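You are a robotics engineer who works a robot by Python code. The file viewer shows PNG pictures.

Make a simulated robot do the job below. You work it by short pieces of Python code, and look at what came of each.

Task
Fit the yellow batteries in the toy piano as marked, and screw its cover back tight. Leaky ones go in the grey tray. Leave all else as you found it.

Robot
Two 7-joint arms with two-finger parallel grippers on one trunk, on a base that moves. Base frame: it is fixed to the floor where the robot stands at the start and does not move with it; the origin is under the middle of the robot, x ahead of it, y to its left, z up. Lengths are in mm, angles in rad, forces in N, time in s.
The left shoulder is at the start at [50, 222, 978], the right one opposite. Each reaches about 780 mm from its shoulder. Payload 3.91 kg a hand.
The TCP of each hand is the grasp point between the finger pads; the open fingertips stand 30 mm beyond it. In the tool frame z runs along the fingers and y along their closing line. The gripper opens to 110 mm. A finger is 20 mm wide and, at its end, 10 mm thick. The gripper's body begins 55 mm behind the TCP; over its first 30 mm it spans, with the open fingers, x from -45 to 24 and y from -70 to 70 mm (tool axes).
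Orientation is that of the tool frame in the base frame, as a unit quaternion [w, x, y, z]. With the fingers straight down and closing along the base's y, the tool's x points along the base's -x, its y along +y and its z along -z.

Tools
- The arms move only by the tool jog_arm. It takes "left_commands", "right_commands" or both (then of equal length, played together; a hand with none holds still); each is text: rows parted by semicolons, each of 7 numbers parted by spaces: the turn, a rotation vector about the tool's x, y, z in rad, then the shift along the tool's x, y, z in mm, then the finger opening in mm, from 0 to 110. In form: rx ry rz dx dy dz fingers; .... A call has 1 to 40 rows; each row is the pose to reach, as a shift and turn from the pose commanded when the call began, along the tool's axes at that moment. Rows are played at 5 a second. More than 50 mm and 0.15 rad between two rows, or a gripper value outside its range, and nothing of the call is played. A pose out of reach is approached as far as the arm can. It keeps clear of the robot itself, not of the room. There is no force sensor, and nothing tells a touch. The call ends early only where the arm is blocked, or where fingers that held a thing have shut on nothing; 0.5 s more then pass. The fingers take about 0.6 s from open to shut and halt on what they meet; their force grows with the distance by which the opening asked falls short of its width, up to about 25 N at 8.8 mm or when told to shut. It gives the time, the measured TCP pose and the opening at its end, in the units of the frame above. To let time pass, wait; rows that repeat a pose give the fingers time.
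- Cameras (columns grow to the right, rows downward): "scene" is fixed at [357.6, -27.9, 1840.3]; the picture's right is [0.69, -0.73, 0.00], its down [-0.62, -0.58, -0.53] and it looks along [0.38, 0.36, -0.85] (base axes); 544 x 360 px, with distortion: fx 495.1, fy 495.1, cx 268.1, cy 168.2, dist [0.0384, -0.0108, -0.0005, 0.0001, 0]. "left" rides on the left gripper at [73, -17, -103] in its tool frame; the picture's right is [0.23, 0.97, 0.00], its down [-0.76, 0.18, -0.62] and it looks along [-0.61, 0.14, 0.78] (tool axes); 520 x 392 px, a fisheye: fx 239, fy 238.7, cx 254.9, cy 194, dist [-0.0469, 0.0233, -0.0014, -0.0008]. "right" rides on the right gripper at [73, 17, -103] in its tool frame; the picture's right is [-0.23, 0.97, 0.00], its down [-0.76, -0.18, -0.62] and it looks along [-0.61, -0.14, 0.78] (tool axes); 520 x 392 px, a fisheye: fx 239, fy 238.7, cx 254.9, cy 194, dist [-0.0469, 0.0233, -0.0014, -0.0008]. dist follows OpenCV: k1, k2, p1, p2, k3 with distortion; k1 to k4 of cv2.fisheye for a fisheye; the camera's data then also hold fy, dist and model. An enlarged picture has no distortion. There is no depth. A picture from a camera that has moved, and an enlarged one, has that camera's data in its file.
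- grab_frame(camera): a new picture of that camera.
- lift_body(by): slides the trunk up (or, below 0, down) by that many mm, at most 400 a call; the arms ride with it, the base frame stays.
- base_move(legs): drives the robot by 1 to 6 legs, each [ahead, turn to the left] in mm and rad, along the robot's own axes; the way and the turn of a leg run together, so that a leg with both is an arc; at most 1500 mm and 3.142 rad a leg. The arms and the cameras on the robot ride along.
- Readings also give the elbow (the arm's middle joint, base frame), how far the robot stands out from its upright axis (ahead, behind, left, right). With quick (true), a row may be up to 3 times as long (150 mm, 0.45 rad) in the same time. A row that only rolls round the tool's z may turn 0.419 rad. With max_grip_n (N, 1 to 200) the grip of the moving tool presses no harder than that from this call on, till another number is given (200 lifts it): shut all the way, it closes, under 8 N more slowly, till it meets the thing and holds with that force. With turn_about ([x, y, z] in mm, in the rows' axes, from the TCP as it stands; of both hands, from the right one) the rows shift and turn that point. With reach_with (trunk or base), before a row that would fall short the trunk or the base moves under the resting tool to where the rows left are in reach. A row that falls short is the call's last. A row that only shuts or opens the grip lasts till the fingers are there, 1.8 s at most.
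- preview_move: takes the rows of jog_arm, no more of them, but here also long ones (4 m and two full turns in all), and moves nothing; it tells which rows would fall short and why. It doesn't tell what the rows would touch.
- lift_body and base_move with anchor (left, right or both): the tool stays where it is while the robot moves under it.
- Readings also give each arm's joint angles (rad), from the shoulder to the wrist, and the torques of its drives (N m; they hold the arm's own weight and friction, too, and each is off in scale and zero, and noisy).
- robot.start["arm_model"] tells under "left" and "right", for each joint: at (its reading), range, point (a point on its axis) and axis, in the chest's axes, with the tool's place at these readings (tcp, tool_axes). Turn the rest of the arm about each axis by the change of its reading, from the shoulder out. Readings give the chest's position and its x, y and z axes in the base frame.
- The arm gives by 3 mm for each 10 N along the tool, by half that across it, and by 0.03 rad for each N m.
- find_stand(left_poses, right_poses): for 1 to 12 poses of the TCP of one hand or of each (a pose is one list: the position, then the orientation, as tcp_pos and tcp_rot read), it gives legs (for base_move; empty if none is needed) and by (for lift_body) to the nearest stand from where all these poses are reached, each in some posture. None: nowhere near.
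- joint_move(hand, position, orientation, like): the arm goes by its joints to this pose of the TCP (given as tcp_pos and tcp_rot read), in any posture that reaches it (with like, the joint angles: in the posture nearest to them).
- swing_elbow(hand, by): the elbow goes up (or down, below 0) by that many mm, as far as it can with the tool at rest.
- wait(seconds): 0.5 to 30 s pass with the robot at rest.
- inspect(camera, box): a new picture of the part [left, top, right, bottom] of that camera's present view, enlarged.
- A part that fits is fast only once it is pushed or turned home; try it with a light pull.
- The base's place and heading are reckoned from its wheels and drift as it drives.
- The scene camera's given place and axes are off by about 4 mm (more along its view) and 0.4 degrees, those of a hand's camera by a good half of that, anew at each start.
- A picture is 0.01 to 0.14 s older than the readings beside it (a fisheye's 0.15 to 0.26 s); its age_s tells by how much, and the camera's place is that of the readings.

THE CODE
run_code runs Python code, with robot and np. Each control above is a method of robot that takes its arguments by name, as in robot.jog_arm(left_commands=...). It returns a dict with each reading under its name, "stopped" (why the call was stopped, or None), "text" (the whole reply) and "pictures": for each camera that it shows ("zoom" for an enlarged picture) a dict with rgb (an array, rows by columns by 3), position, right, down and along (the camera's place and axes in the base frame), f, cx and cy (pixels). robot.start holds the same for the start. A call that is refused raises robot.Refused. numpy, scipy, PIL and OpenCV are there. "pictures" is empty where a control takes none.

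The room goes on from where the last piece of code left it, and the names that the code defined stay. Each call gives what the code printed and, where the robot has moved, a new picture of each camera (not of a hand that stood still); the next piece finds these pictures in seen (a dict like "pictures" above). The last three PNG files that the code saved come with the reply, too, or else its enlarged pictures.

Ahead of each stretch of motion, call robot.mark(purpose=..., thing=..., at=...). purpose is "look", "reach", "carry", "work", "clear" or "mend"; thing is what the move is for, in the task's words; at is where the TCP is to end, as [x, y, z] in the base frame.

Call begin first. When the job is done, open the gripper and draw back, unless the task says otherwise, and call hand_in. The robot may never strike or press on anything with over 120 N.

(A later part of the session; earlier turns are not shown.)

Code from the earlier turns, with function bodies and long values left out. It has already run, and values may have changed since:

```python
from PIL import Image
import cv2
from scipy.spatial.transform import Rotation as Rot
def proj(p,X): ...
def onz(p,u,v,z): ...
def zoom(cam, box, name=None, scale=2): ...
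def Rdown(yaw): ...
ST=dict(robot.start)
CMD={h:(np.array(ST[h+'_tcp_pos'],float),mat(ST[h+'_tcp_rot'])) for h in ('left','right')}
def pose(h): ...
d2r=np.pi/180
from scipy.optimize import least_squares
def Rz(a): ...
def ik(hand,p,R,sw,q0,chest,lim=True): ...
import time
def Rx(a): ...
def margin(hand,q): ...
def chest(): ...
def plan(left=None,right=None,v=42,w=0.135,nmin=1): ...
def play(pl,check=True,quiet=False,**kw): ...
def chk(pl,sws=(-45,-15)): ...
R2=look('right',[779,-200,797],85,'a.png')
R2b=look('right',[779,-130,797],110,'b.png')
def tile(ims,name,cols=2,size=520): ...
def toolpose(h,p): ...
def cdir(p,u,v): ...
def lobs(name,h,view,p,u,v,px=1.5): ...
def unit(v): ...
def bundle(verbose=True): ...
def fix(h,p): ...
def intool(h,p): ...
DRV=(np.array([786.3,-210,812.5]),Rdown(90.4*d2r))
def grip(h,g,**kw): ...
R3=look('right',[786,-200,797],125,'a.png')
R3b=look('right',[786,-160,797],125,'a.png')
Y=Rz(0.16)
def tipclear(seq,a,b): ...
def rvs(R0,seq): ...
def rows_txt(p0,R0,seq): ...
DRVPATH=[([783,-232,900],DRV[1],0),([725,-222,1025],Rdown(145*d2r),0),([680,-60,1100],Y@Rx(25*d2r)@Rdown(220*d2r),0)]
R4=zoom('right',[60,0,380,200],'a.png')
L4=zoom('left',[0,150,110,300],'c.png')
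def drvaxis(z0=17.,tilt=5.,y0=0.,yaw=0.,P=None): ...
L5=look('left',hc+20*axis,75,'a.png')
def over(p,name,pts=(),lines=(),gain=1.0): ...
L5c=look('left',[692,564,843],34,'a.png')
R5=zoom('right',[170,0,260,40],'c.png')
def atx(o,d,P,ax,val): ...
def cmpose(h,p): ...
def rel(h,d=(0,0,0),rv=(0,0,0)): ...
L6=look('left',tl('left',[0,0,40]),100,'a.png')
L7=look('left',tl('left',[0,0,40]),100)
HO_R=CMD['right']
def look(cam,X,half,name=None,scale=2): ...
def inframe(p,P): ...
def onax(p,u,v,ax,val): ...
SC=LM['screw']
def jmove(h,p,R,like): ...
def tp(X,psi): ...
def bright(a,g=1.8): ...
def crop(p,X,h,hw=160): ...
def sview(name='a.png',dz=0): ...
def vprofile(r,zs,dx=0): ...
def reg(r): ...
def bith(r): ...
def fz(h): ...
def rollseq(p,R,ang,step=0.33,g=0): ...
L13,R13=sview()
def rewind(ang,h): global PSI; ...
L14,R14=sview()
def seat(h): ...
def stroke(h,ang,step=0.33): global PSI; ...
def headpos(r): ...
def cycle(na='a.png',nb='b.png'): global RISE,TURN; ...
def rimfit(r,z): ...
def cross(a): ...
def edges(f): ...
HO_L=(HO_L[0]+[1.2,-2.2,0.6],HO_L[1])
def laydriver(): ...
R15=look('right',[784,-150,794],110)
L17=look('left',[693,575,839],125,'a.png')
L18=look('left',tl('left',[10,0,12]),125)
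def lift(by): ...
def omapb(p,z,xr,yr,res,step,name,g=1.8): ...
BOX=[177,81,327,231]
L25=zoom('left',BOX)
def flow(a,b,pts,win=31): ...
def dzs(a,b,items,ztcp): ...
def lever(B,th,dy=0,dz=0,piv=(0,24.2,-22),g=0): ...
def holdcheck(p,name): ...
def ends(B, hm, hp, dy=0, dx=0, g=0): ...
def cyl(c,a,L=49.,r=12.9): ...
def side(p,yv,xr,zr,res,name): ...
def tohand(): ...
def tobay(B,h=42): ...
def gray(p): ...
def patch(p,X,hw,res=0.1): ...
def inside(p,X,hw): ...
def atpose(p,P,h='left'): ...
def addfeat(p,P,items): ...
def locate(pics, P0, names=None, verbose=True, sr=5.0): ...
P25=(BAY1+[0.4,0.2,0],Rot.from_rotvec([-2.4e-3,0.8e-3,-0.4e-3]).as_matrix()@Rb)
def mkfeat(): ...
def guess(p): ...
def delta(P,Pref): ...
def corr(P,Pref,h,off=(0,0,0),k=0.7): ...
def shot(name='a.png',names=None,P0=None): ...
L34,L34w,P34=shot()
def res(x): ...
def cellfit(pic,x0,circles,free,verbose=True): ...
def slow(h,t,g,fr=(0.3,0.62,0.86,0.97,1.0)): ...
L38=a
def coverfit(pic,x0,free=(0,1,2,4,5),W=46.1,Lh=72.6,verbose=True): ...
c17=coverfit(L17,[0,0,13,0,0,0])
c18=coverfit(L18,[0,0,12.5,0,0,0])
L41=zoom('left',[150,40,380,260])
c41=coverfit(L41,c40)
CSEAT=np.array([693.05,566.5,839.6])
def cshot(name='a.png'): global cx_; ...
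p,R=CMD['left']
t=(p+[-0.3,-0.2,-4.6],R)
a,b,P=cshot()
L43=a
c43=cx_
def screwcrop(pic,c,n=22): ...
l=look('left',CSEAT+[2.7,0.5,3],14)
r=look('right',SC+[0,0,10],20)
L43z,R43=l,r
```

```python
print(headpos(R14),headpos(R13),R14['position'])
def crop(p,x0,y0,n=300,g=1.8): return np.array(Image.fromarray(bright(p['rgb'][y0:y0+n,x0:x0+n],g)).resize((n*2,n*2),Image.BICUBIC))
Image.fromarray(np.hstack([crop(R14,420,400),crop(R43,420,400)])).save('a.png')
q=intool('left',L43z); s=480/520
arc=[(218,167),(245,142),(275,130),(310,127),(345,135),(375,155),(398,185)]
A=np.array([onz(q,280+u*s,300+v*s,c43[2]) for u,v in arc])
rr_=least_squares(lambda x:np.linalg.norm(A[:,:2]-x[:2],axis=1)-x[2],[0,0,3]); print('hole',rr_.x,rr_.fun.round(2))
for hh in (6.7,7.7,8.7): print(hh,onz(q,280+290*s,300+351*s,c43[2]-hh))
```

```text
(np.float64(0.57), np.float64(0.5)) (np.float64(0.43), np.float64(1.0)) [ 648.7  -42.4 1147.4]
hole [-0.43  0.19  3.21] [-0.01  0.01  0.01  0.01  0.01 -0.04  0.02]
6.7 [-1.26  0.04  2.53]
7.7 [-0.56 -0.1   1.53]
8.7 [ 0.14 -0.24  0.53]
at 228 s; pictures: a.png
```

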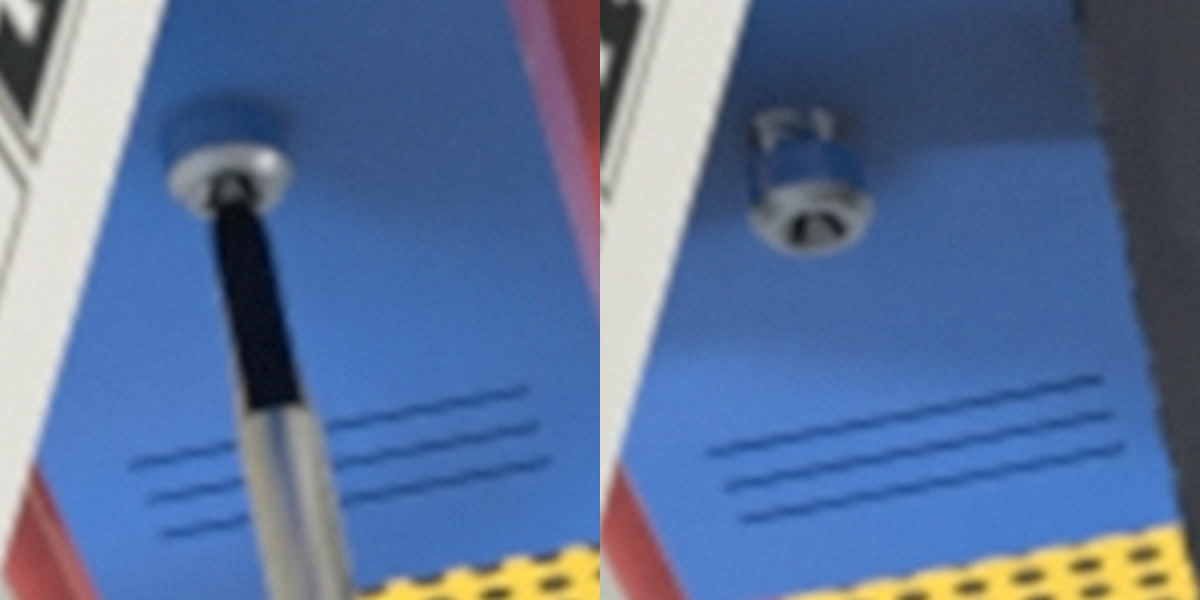

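```python
Image.fromarray(bright(L43z['rgb'][390:730,380:720],2.2)).resize((1020,1020),Image.BICUBIC).save('a.png')
rs=[look('right',SC+[0,0,10],20)['rgb'].astype(float) for i in range(6)]
R43['rgb']=np.mean(rs,0).astype(np.uint8)
Image.fromarray(bright(R43['rgb'][430:550,465:585],2.0)).resize((960,960),Image.BICUBIC).save('b.png')
u=proj(atpose(L34,P34),[693.2,566.3,837.2])[0]
u2=proj(atpose(L25,P25),[693.2,566.3,837.2])[0]; print(u,u2)
Image.fromarray(bright(L38['rgb'][257:377,545:665],3.5)).resize((960,960),Image.BICUBIC).save('c.png')
```

```text
[616.24 314.42] [444.72 962.46]
at 228 s; pictures: a.png, b.png, c.png
```

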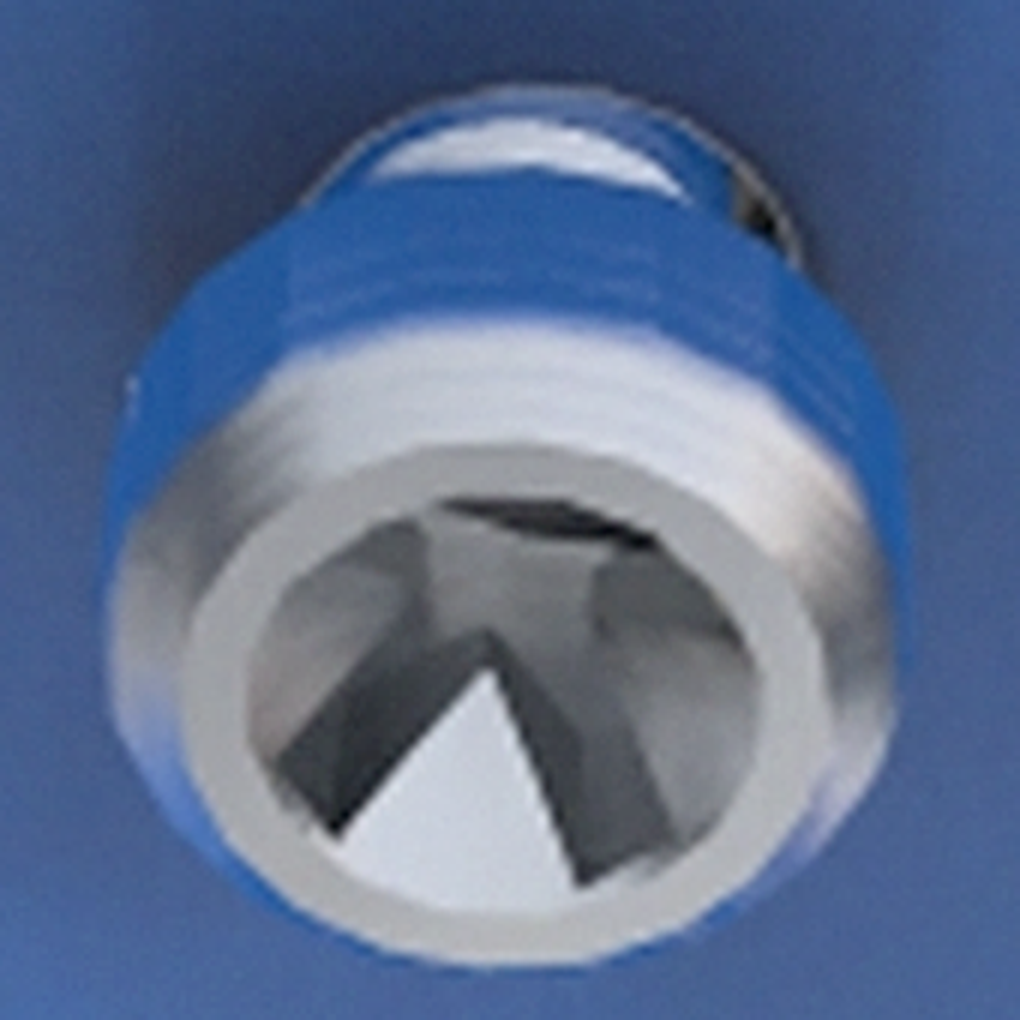

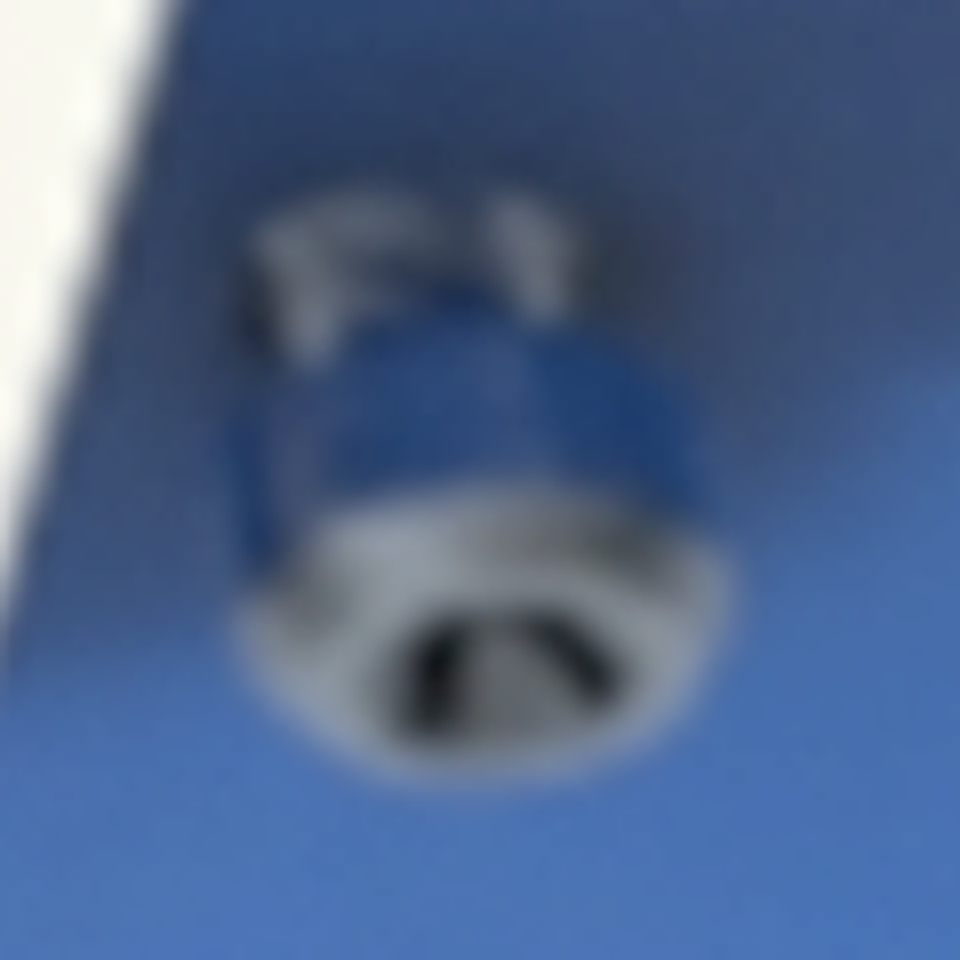

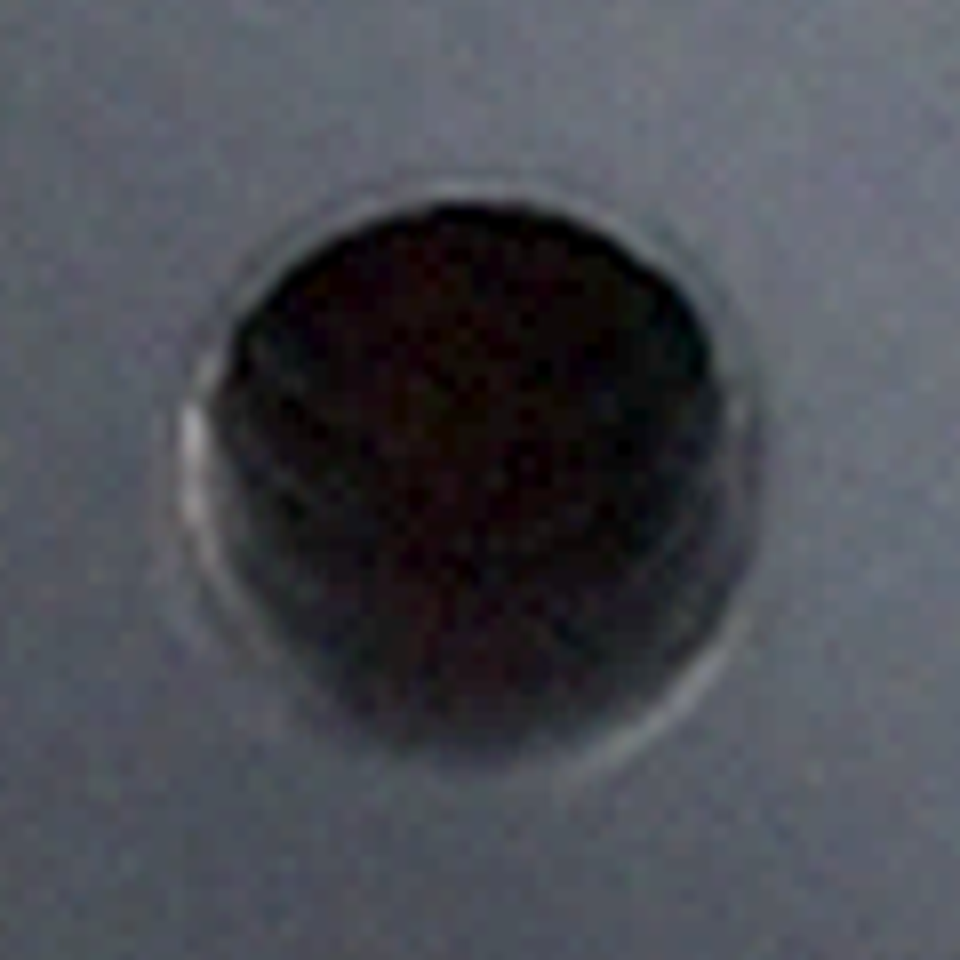

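```python
LPRE=(HO_L[0]+HO_L[1]@[0,0,-75],HO_L[1])
XS=np.array([695.6,566.2,843.])
for dz in (0,40,74):
    ch=(chest()[0]+[0,0,dz],chest()[1])
    for nm,(p,R) in (('LPRE',LPRE),('HO_L',HO_L),('scr',tp(XS,180))):
        out=[]
        for sw in (0,15,30,45):
            q,e,ds=ik('left',p,R,sw*d2r,np.array([-0.77,2.4,1.17,2.13,2.48,-0.72,1.1]) if nm!='scr' else np.array([-0.8,2.3,0.5,1.8,2.1,-1.3,0.1]),ch); out.append((sw,round(e,1),round(ds,2),margin('left',q)))
        print(dz,nm,out,q)
p,R=CMD['left']
plL=plan(left=[(p+[0,0,45],R,56),(np.array([670,540,960.]),R,56),(np.array([625,430,1090.]),Y@Rx(-10*d2r)@Rdown(130*d2r),54),(np.array([645,270,1180.]),Y@Rx(-22*d2r)@Rdown(170*d2r),52),(LPRE[0],LPRE[1],52)])
chk(plL,(25,))
plR=plan(right=[(np.array(x[0],float),x[1],56) for x in DRVPATH[::-1]]+[(DRV[0]+[-0.8,-1,45],DRV[1],56)])
chk(plR)
```

```text
0 LPRE [(0, np.float64(0.0), np.float64(0.0), (0.04, 2)), (15, np.float64(0.0), np.float64(0.0), (0.07, 2)), (30, np.float64(0.0), np.float64(-0.0), (0.02, 2)), (45, np.float64(0.7), np.float64(-0.18), (0.0, 2))] [-0.46  2.57  1.11  1.81  2.74 -1.21  1.  ]
0 HO_L [(0, np.float64(0.8), np.float64(0.07), (0.0, 2)), (15, np.float64(0.0), np.float64(-0.0), (0.01, 2)), (30, np.float64(1.1), np.float64(-0.11), (0.0, 2)), (45, np.float64(2.8), np.float64(-0.33), (0.0, 2))] [-0.75  2.57  1.32  1.95  2.43 -1.08  1.24]
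0 scr [(0, np.float64(0.0), np.float64(0.0), (0.16, 1)), (15, np.float64(0.0), np.float64(0.0), (0.43, 6)), (30, np.float64(0.0), np.float64(-0.0), (0.36, 2)), (45, np.float64(0.0), np.float64(0.0), (0.17, 2))] [-0.36  2.39  0.13  1.64  2.35 -1.25 -0.01]
40 LPRE [(0, np.float64(0.0), np.float64(0.0), (0.04, 1)), (15, np.float64(0.0), np.float64(0.0), (0.1, 2)), (30, np.float64(0.0), np.float64(-0.0), (0.05, 2)), (45, np.float64(0.4), np.float64(-0.12), (0.0, 2))] [-0.45  2.57  1.02  1.92  2.73 -1.08  0.96]
40 HO_L [(0, np.float64(0.1), np.float64(0.12), (0.0, 1)), (15, np.float64(0.0), np.float64(0.0), (0.03, 2)), (30, np.float64(0.5), np.float64(-0.07), (0.0, 2)), (45, np.float64(1.9), np.float64(-0.3), (0.0, 2))] [-0.79  2.57  1.26  2.03  2.37 -0.97  1.25]
40 scr [(0, np.float64(0.0), np.float64(0.0), (0.0, 1)), (15, np.float64(0.0), np.float64(0.0), (0.45, 1)), (30, np.float64(0.0), np.float64(-0.0), (0.4, 2)), (45, np.float64(0.0), np.float64(0.0), (0.21, 2))] [-0.43  2.35  0.13  1.69  2.28 -1.16  0.03]
74 LPRE [(0, np.float64(0.0), np.float64(0.02), (0.0, 1)), (15, np.float64(0.0), np.float64(0.0), (0.13, 2)), (30, np.float64(0.0), np.float64(0.0), (0.07, 2)), (45, np.float64(0.3), np.float64(-0.09), (0.0, 2))] [-0.48  2.57  0.97  2.    2.7  -0.97  0.94]
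74 HO_L [(0, np.float64(0.2), np.float64(0.18), (0.0, 1)), (15, np.float64(0.0), np.float64(0.0), (0.03, 2)), (30, np.float64(0.4), np.float64(-0.07), (0.0, 2)), (45, np.float64(1.8), np.float64(-0.31), (0.0, 2))] [-0.85  2.57  1.22  2.09  2.27 -0.89  1.28]
74 scr [(0, np.float64(0.1), np.float64(0.07), (0.0, 1)), (15, np.float64(0.0), np.float64(0.0), (0.35, 1)), (30, np.float64(0.0), np.float64(-0.0), (0.43, 2)), (45, np.float64(0.0), np.float64(-0.0), (0.25, 2))] [-0.5   2.32  0.14  1.72  2.22 -1.08  0.07]
left rows 19 sw 25 clear (101, 'fing', 'card', 10) margin (0.04, 2, 18)
every row is in reach
right rows 30 sw -45 clear (65, 'body', 'tv', 27) margin (0.0, 6, 8)
right rows 30 sw -15 clear (65, 'body', 'tv', 27) margin (0.06, 6, 19)
every row is in reach
at 228 s; pictures: scene
```

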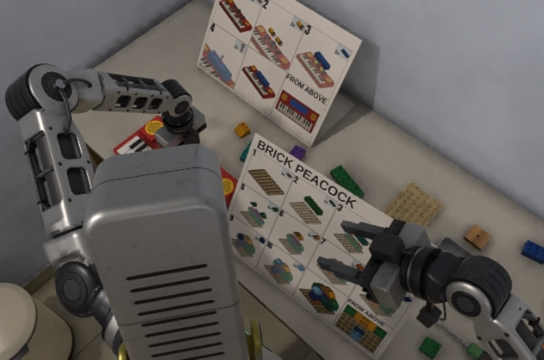

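```python
def best(h,p,R,q0,sws):
    o=[]
    for sw in sws:
        q,e,ds=ik(h,p,R,sw*d2r,np.array(q0),chest()); o.append((margin(h,q) if e<0.1 else (-e,0),sw))
    return max(o)
for d in ((0,0,0),(-15,0,0),(0,20,0),(-15,20,0),(0,35,0),(10,30,10),(0,20,20)):
    d=np.array(d,float)
    print(d,best('left',HO_L[0]+d,HO_L[1],[-0.77,2.4,1.17,2.13,2.48,-0.72,1.1],(5,15,25)),best('right',HO_R[0]+d,HO_R[1],ST['right_joint angles'],(-5,-15,-25,-35)))
```

```text
[0. 0. 0.] ((0.01, 2), 15) ((0.3, 4), -5)
[-15.   0.   0.] ((0.03, 2), 15) ((0.24, 4), -5)
[ 0. 20.  0.] ((0.07, 2), 15) ((0.32, 4), -5)
[-15.  20.   0.] ((0.09, 2), 15) ((0.27, 4), -5)
[ 0. 35.  0.] ((0.11, 2), 15) ((0.34, 4), -5)
[10. 30. 10.] ((0.08, 2), 15) ((0.38, 4), -5)
[ 0. 20. 20.] ((0.06, 2), 15) ((0.35, 4), -5)
at 228 s; pictures: none, as the robot has not moved
```

```python
dH=np.array([-5,25,0.])
HR2=(HO_R[0]+dH,HO_R[1]); HL2=(HO_L[0]+dH,HO_L[1]); LPRE=(HL2[0]+HL2[1]@[0,0,-75],HL2[1])
p,R=CMD['left']
robot.mark(purpose="clear",thing="battery cover",at=(p+[0,0,45]).tolist())
play({'left':[(p+[0,0,2],R,58),(p+[0,0,3],R,58)]},check=False)
p,R=CMD['left']
DG=DRV[0]+[-0.8,-1,0]
plL=plan(left=[(p+[0,0,45],R,58),(np.array([670,540,960.]),R,56),(np.array([625,430,1090.]),Y@Rx(-10*d2r)@Rdown(130*d2r),54),(np.array([642,295,1180.]),Y@Rx(-22*d2r)@Rdown(170*d2r),52),(LPRE[0],LPRE[1],52)],nmin=24)
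plR=plan(right=[(np.array(x[0],float),x[1],56) for x in DRVPATH[::-1]]+[(DG+[0,-3,50],DRV[1],56)])
plR['right']+=[(DG+[0,-1,42],DRV[1],56),(DG+[0,0,40],DRV[1],56)]
n=len(plR['right']); pl={'right':plR['right'],'left':(plL['left']+[plL['left'][-1]]*n)[:n]}
robot.mark(purpose="reach",thing="screwdriver",at=DG.tolist())
play(pl)
time.sleep(0.5); R44=zoom('right',[150,20,370,240],'a.png')
```

```text
left t 228.3 p [697.2 566.3 847.4] err [ 1.79 -0.28 -1.1 ] rot err mrad [ 0.4 -3.3 -2.7] grip 57.5 q [-0.82  2.29  0.19  1.69  2.1  -0.83 -1.44] sw 50 tq [10.26, 5.42, 3.54, -1.54, -0.03, -0.08, 0.07] chest z 1102.8
right t 235.0 p [ 783.7 -213.3  853.5] err [-1.8 -2.3  1. ] rot err mrad [ 7.1  1.4 -1.3] grip 57.2 q [ 1.47  1.37 -1.66  1.87  1.5  -1.39  2.23] sw 6 tq [6.77, 0.72, 5.57, 0.37, 0.04, 0.07, -0.14] chest z 1102.8
left t 235.0 p [ 654.8  224.5 1193.9] err [-0.43 -0.46 -2.1 ] rot err mrad [ 2.4 -3.2 -5.5] grip 51.5 q [-0.5   2.47  1.16  1.84  2.67 -1.27  1.01] sw 28 tq [7.31, 1.66, 3.97, -3.57, 0.32, 0.4, 0.05] chest z 1102.8
at 235 s; pictures: scene, right, left, a.png
```

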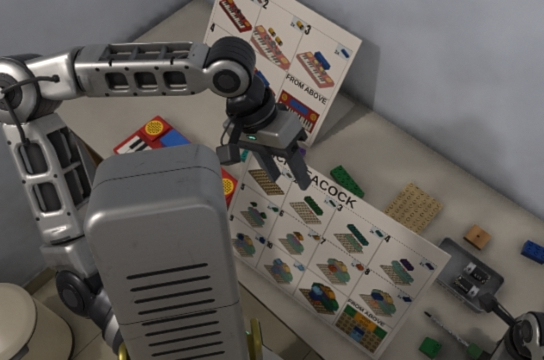

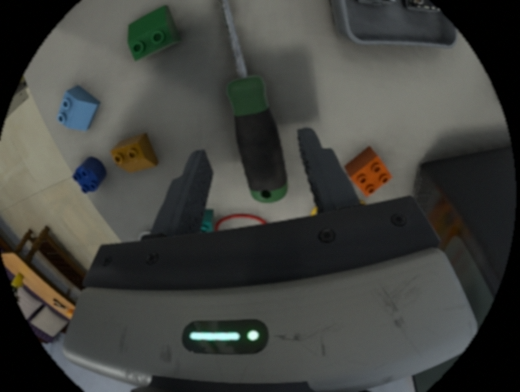

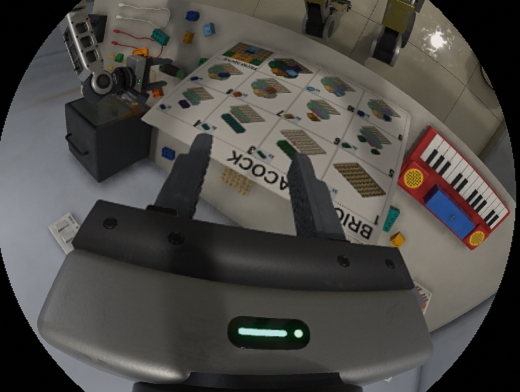

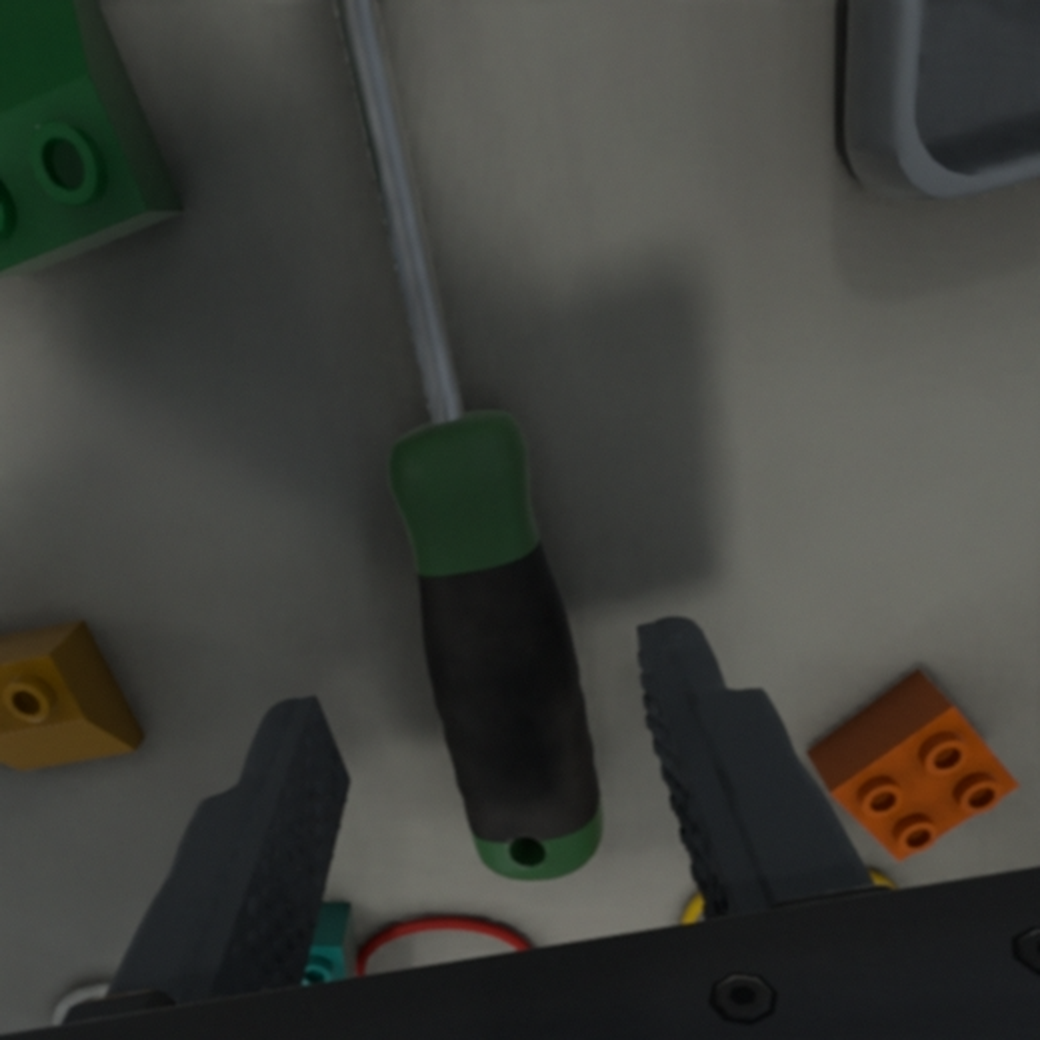

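```python
q=fix('right',R44); print(toolpose('right',R44)[0],pose('right')[0],CMD['right'][0])
q=atpose(R44,CMD['right'])
for nm,uv,z in (('shaft',(358,3),795.5),('shaft',(444,400),795.5),('l',(391,465),795.5),('r',(524,440),795.5),('l',(432,690),795.5),('r',(577,665),795.5),('l',(472,840),795.5),('r',(600,812),795.5),('hole',(527,851),806),('band',(470,572),808)):
    print(nm,onz(q,*uv,z))
tile([bright(x['rgb'],1.6) for x in (R2,R2b,R3,R3b)],'a.png')
for x in (R2,R2b,R3,R3b): print(toolpose('right',x)[0])
```

```text
[ 783.2  -213.21  853.27] [ 783.7 -213.3  853.5] [ 785.5 -211.   852.5]
shaft [ 746.44 -118.85  795.5 ]
shaft [ 767.91 -164.14  795.5 ]
l [ 760.44 -176.94  795.5 ]
r [ 783.45 -167.05  795.5 ]
l [ 776.65 -220.56  795.5 ]
r [ 806.2  -207.28  795.5 ]
l [ 794.58 -259.6   795.5 ]
r [ 823.54 -243.59  795.5 ]
hole [ 806.61 -251.8   806.  ]
band [ 778.41 -188.65  808.  ]
[ 777.55 -201.69  904.42]
[ 777.55 -201.69  904.42]
[ 784.69 -210.32  812.95]
[ 782.92 -209.92  813.42]
at 235 s; pictures: a.png
```

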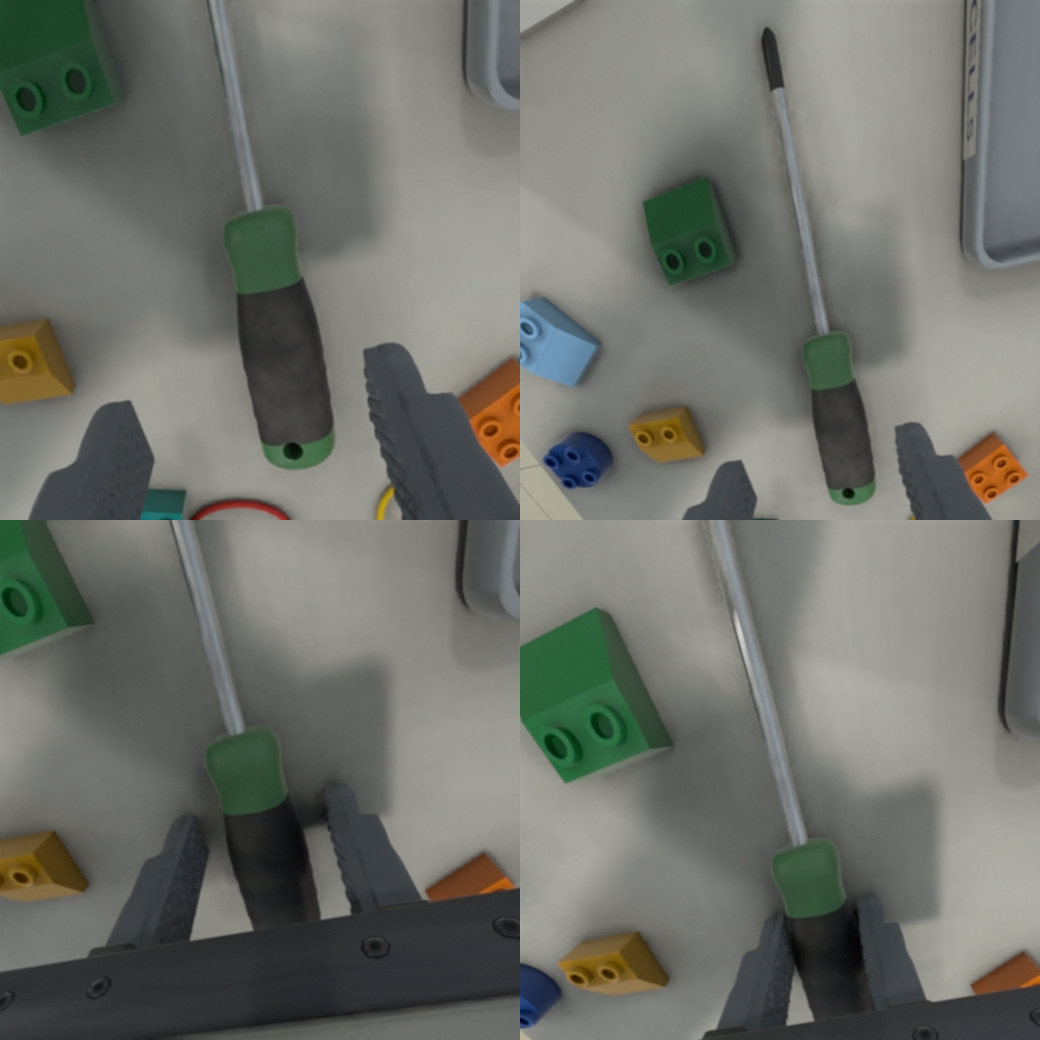

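```python
q=fix('right',R44)
X={}
for i,(nm,uv,z) in enumerate((('shaft',(358,3),795.5),('shaft',(444,400),795.5),('l',(391,465),795.5),('r',(524,440),795.5),('l',(432,690),795.5),('r',(577,665),795.5),('l',(472,840),795.5),('r',(600,812),795.5),('hole',(527,851),806),('band',(475,571),808))):
    X[i]=onz(q,*uv,z); print(nm,X[i])
q3=fix('right',R3); print('old: band',onz(q3,508,582,808),'shaft',onz(q3,362,4,795.5),onz(q3,468,410,795.5),toolpose('right',R3)[0])
```

```text
shaft [ 787.26 -116.93  795.5 ]
shaft [ 786.44 -166.7   795.5 ]
l [ 774.15 -174.8   795.5 ]
r [ 798.99 -176.13  795.5 ]
l [ 769.38 -220.76  795.5 ]
r [ 801.53 -221.95  795.5 ]
l [ 768.16 -263.38  795.5 ]
r [ 800.98 -261.88  795.5 ]
hole [ 782.3  -261.68  806.  ]
band [ 785.94 -193.14  808.  ]
old: band [ 785.87 -192.69  808.  ] shaft [ 785.46 -120.73  795.5 ] [ 785.14 -167.74  795.5 ] [ 784.69 -210.32  812.95]
at 235 s; pictures: none, as the robot has not moved
```

```python
p,R=CMD['right']; t=(p+[2.0,2.3,-40.2],Rz(-1.2*d2r)@R); DG2=t
play({'right':slow('right',t,50)})
grip('right',0)
time.sleep(0.3); R45=zoom('right',[130,0,390,240])
tile([bright(R3b['rgb'],1.6),bright(R45['rgb'],1.6)],'a.png')
```

```text
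right t 236.2 p [ 786.1 -209.   812. ] err [-1.4 -0.3 -0.3] rot err mrad [ 7.1 -1.5  4.1] grip 50.3 q [ 1.44  1.32 -1.76  1.83  1.46 -1.27  2.26] sw 10 tq [7.56, 0.6, 5.32, 0.27, 0.01, 0.05, -0.07] chest z 1103.4
right t 237.0 p [ 786.1 -209.   811.8] err [-1.4 -0.3 -0.5] rot err mrad [ 1.4 -4.3  2.6] grip 31.3 q [ 1.44  1.32 -1.76  1.83  1.45 -1.27  2.27] sw 10 tq [7.85, 0.69, 5.85, 0.32, 0.17, 0.01, -0.09] chest z 1103.4
at 237 s; pictures: scene, right, a.png
```

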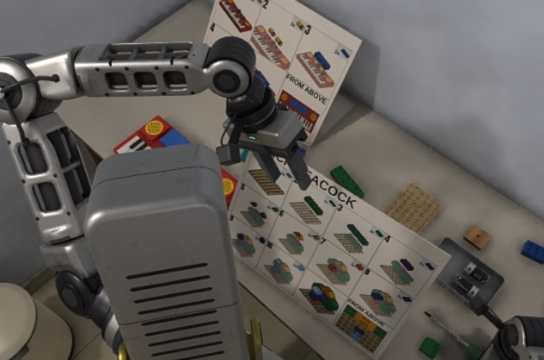

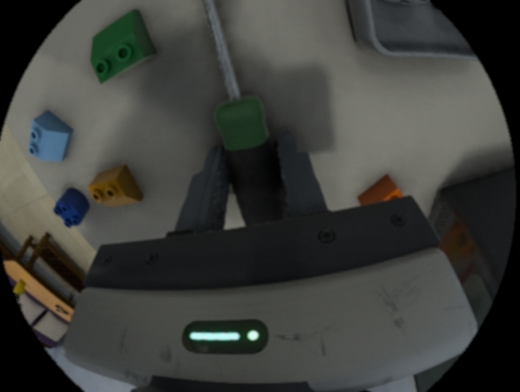

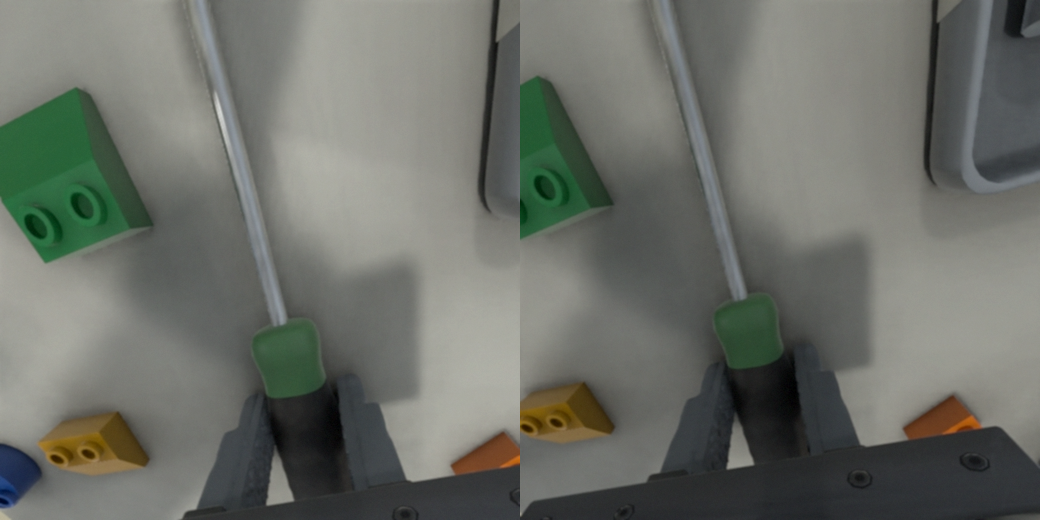

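```python
p,R=CMD['right']
pl=plan(right=[(p+[0,-2,25],R,0)]+[(np.array(x[0],float),x[1],0) for x in DRVPATH]+[(HR2[0],HR2[1],0)])
print(tipclear(pl['right'],[-60,0,17],[150,0,17]))
lt=[LPRE[0]+LPRE[1]@[x,y,z] for x in (-10,10) for y in (-36,-26,26,36) for z in (0,30)]
rp=[[x,0,z] for x in (-62,-40,-20) for z in (2,17,32)]+[[-45,y,z] for y in (-70,0,70) for z in (-55,-85)]
print(min((round(min(np.linalg.norm(s[0]+s[1]@np.array(a,float)-b) for a in rp for b in lt)),i) for i,s in enumerate(pl['right'])),len(pl['right']))
robot.mark(purpose="carry",thing="screwdriver",at=HR2[0].tolist())
pl['right']+=[pl['right'][-1]]
if tipclear(pl['right'],[-60,0,17],[150,0,17])[0]>20:
    play(pl); time.sleep(0.5)
    L46=zoom('left',BOX)
    over(intool('left',L46),'a.png',pts=[[0,0,75+z] for z in (-18,0,92,192)],gain=1.6)
```

```text
(38, 30)
(35, 30) 31
right t 243.5 p [ 664.8  156.2 1094.1] err [-2.2  1.2 -0.9] rot err mrad [4.2 4.2 2.4] grip 31.3 q [ 1.62  0.86 -1.27  2.21  2.02 -0.82 -0.25] sw -8 tq [9.35, 0.71, 5.73, -0.5, 0.16, 1.01, -0.12] chest z 1103.0
at 244 s; pictures: scene, right, a.png
```

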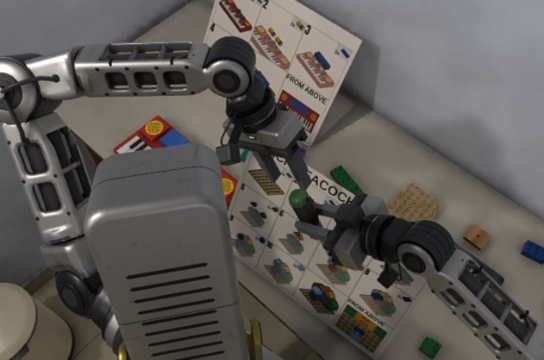

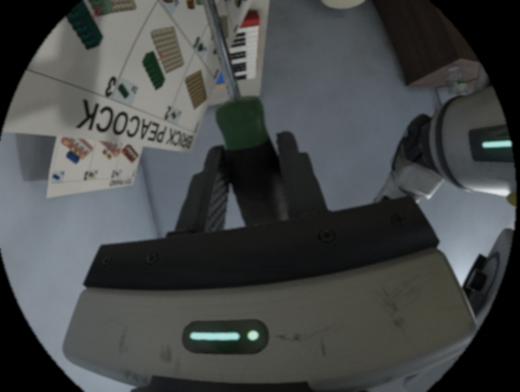

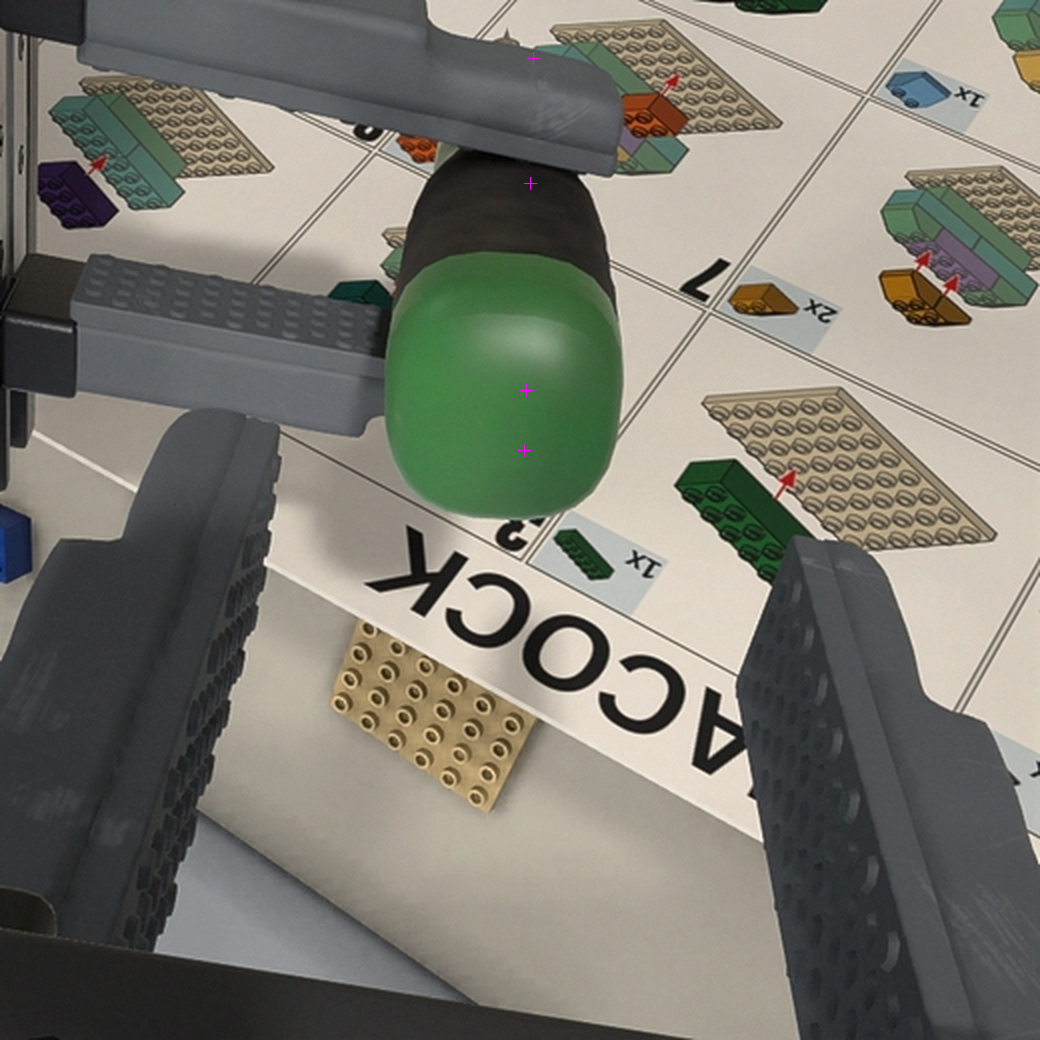

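```python
def resample(h,pic,ref):
    # pic redrawn with ref's intrinsics (same camera, same optical axis)
    s=ref['f']/pic['f']; M=np.array([[s,0,ref['cx']-s*pic['cx']],[0,s,ref['cy']-s*pic['cy']]])
    return cv2.warpAffine(pic['rgb'],M,ref['rgb'].shape[1::-1])
ims=[]
for x in (L4,L5,L5c,L6):
    tpz=toolpose('left',x); print(tpz[0],x.get('model'),x['f'])
    im=bright(resample('left',x,L46),1.6).copy()
    for z in (-18,0,92,192):
        u=proj(intool('left',L46),[0,0,z])[0]; cv2.drawMarker(im,(int(u[0]),int(u[1])),(255,0,255),cv2.MARKER_CROSS,20,2)
    ims.append(im)
tile(ims,'a.png')
R46=zoom('right',[130,0,390,240])
for x in (R4,R5): print(toolpose('right',x)[0],x['f'],x.get('model'))
tile([bright(resample('right',R4,R46),1.6),bright(R46['rgb'],1.6),bright((0.5*resample('right',R4,R46)+0.5*R46['rgb']).astype(np.uint8),1.6),bright(resample('right',R5,R46),1.6)],'b.png')
```

```text
[ 538.71  547.08 1204.78] None 417.8
[ 662.53  201.59 1197.7 ] None 1243.2
[ 662.53  201.59 1197.7 ] None 1266.0
[ 664.83  162.69 1132.4 ] None 981.6
[ 670.71  129.21 1095.09] 349.8 None
[ 670.7   128.82 1095.34] 1915.8 None
at 244 s; pictures: a.png, b.png
```

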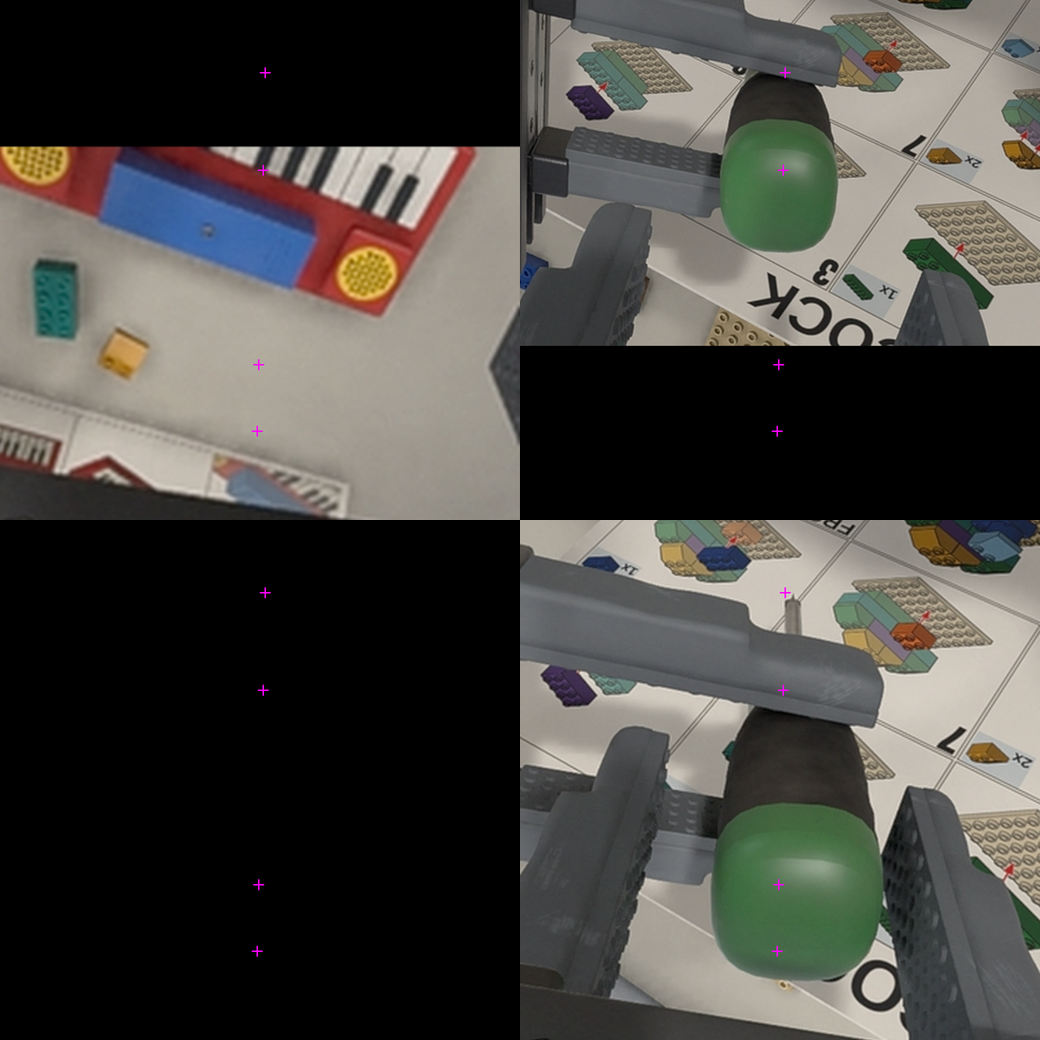

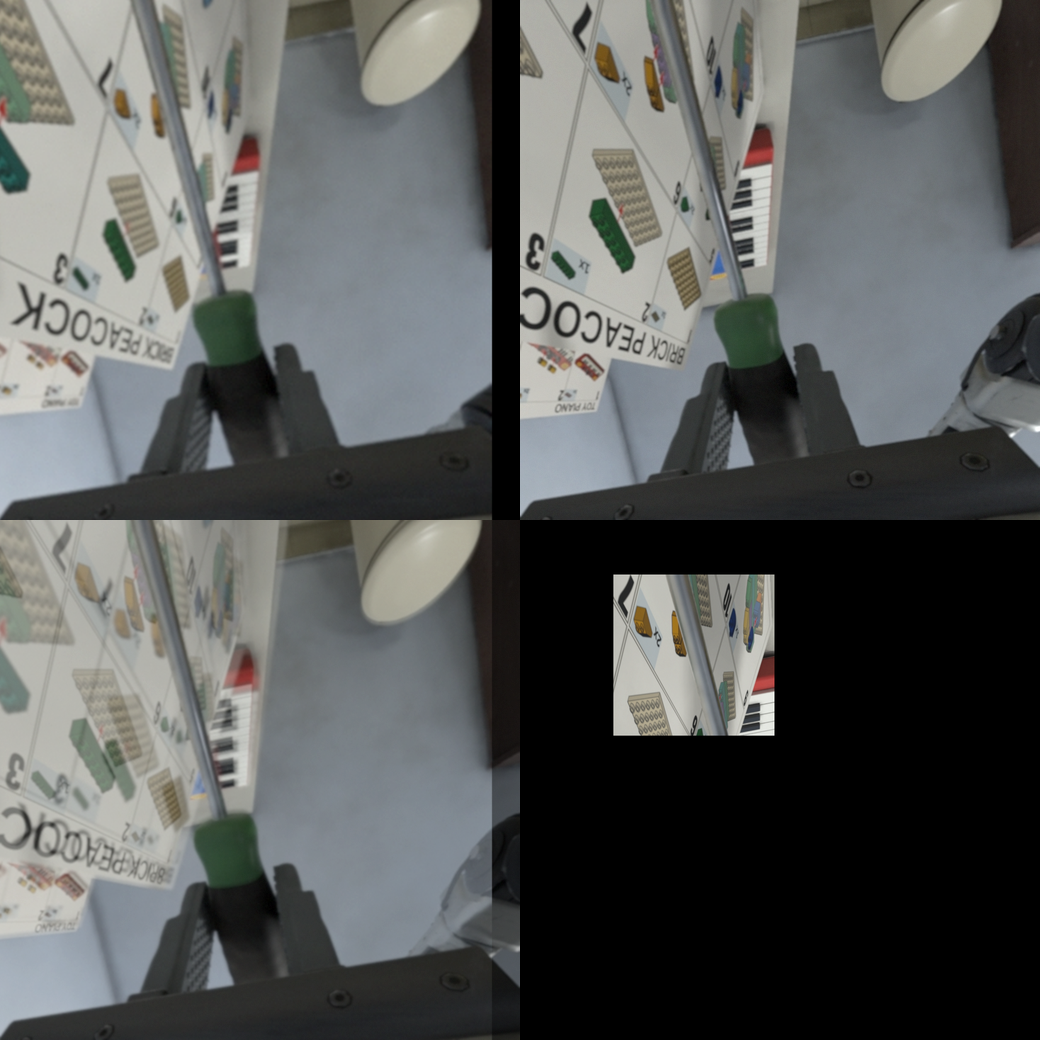

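```python
t=rel('left',(0,-2.3,72.5))
robot.mark(purpose="reach",thing="screwdriver",at=t[0].tolist())
p,R=CMD['left']
play({'left':[(p+(t[0]-p)*s,R,g) for s,g in ((0.15,52),(0.45,50),(0.75,46),(0.93,44),(0.99,44),(1,44))]})
time.sleep(0.5); L47=zoom('left',BOX)
over(intool('left',L47),'a.png',pts=[[0,0,z] for z in (-18,0,92,192)],gain=1.6)
im=dict(L47); im['rgb']=resample('left',L7,L47); over(intool('left',im),'b.png',pts=[[0,0,z] for z in (-18,0,92,192)],gain=1.6)
```

```text
left t 244.9 p [ 660.7  190.  1132.4] err [ 0.09  0.41 -0.49] rot err mrad [ 2.4 -3.2  2.7] grip 46.0 q [-0.74  2.5   1.32  1.97  2.44 -1.13  1.21] sw 24 tq [8.58, 0.84, 4.35, -3.05, 0.2, 0.5, 0.08] chest z 1103.3
at 245 s; pictures: scene, left, a.png, b.png
```

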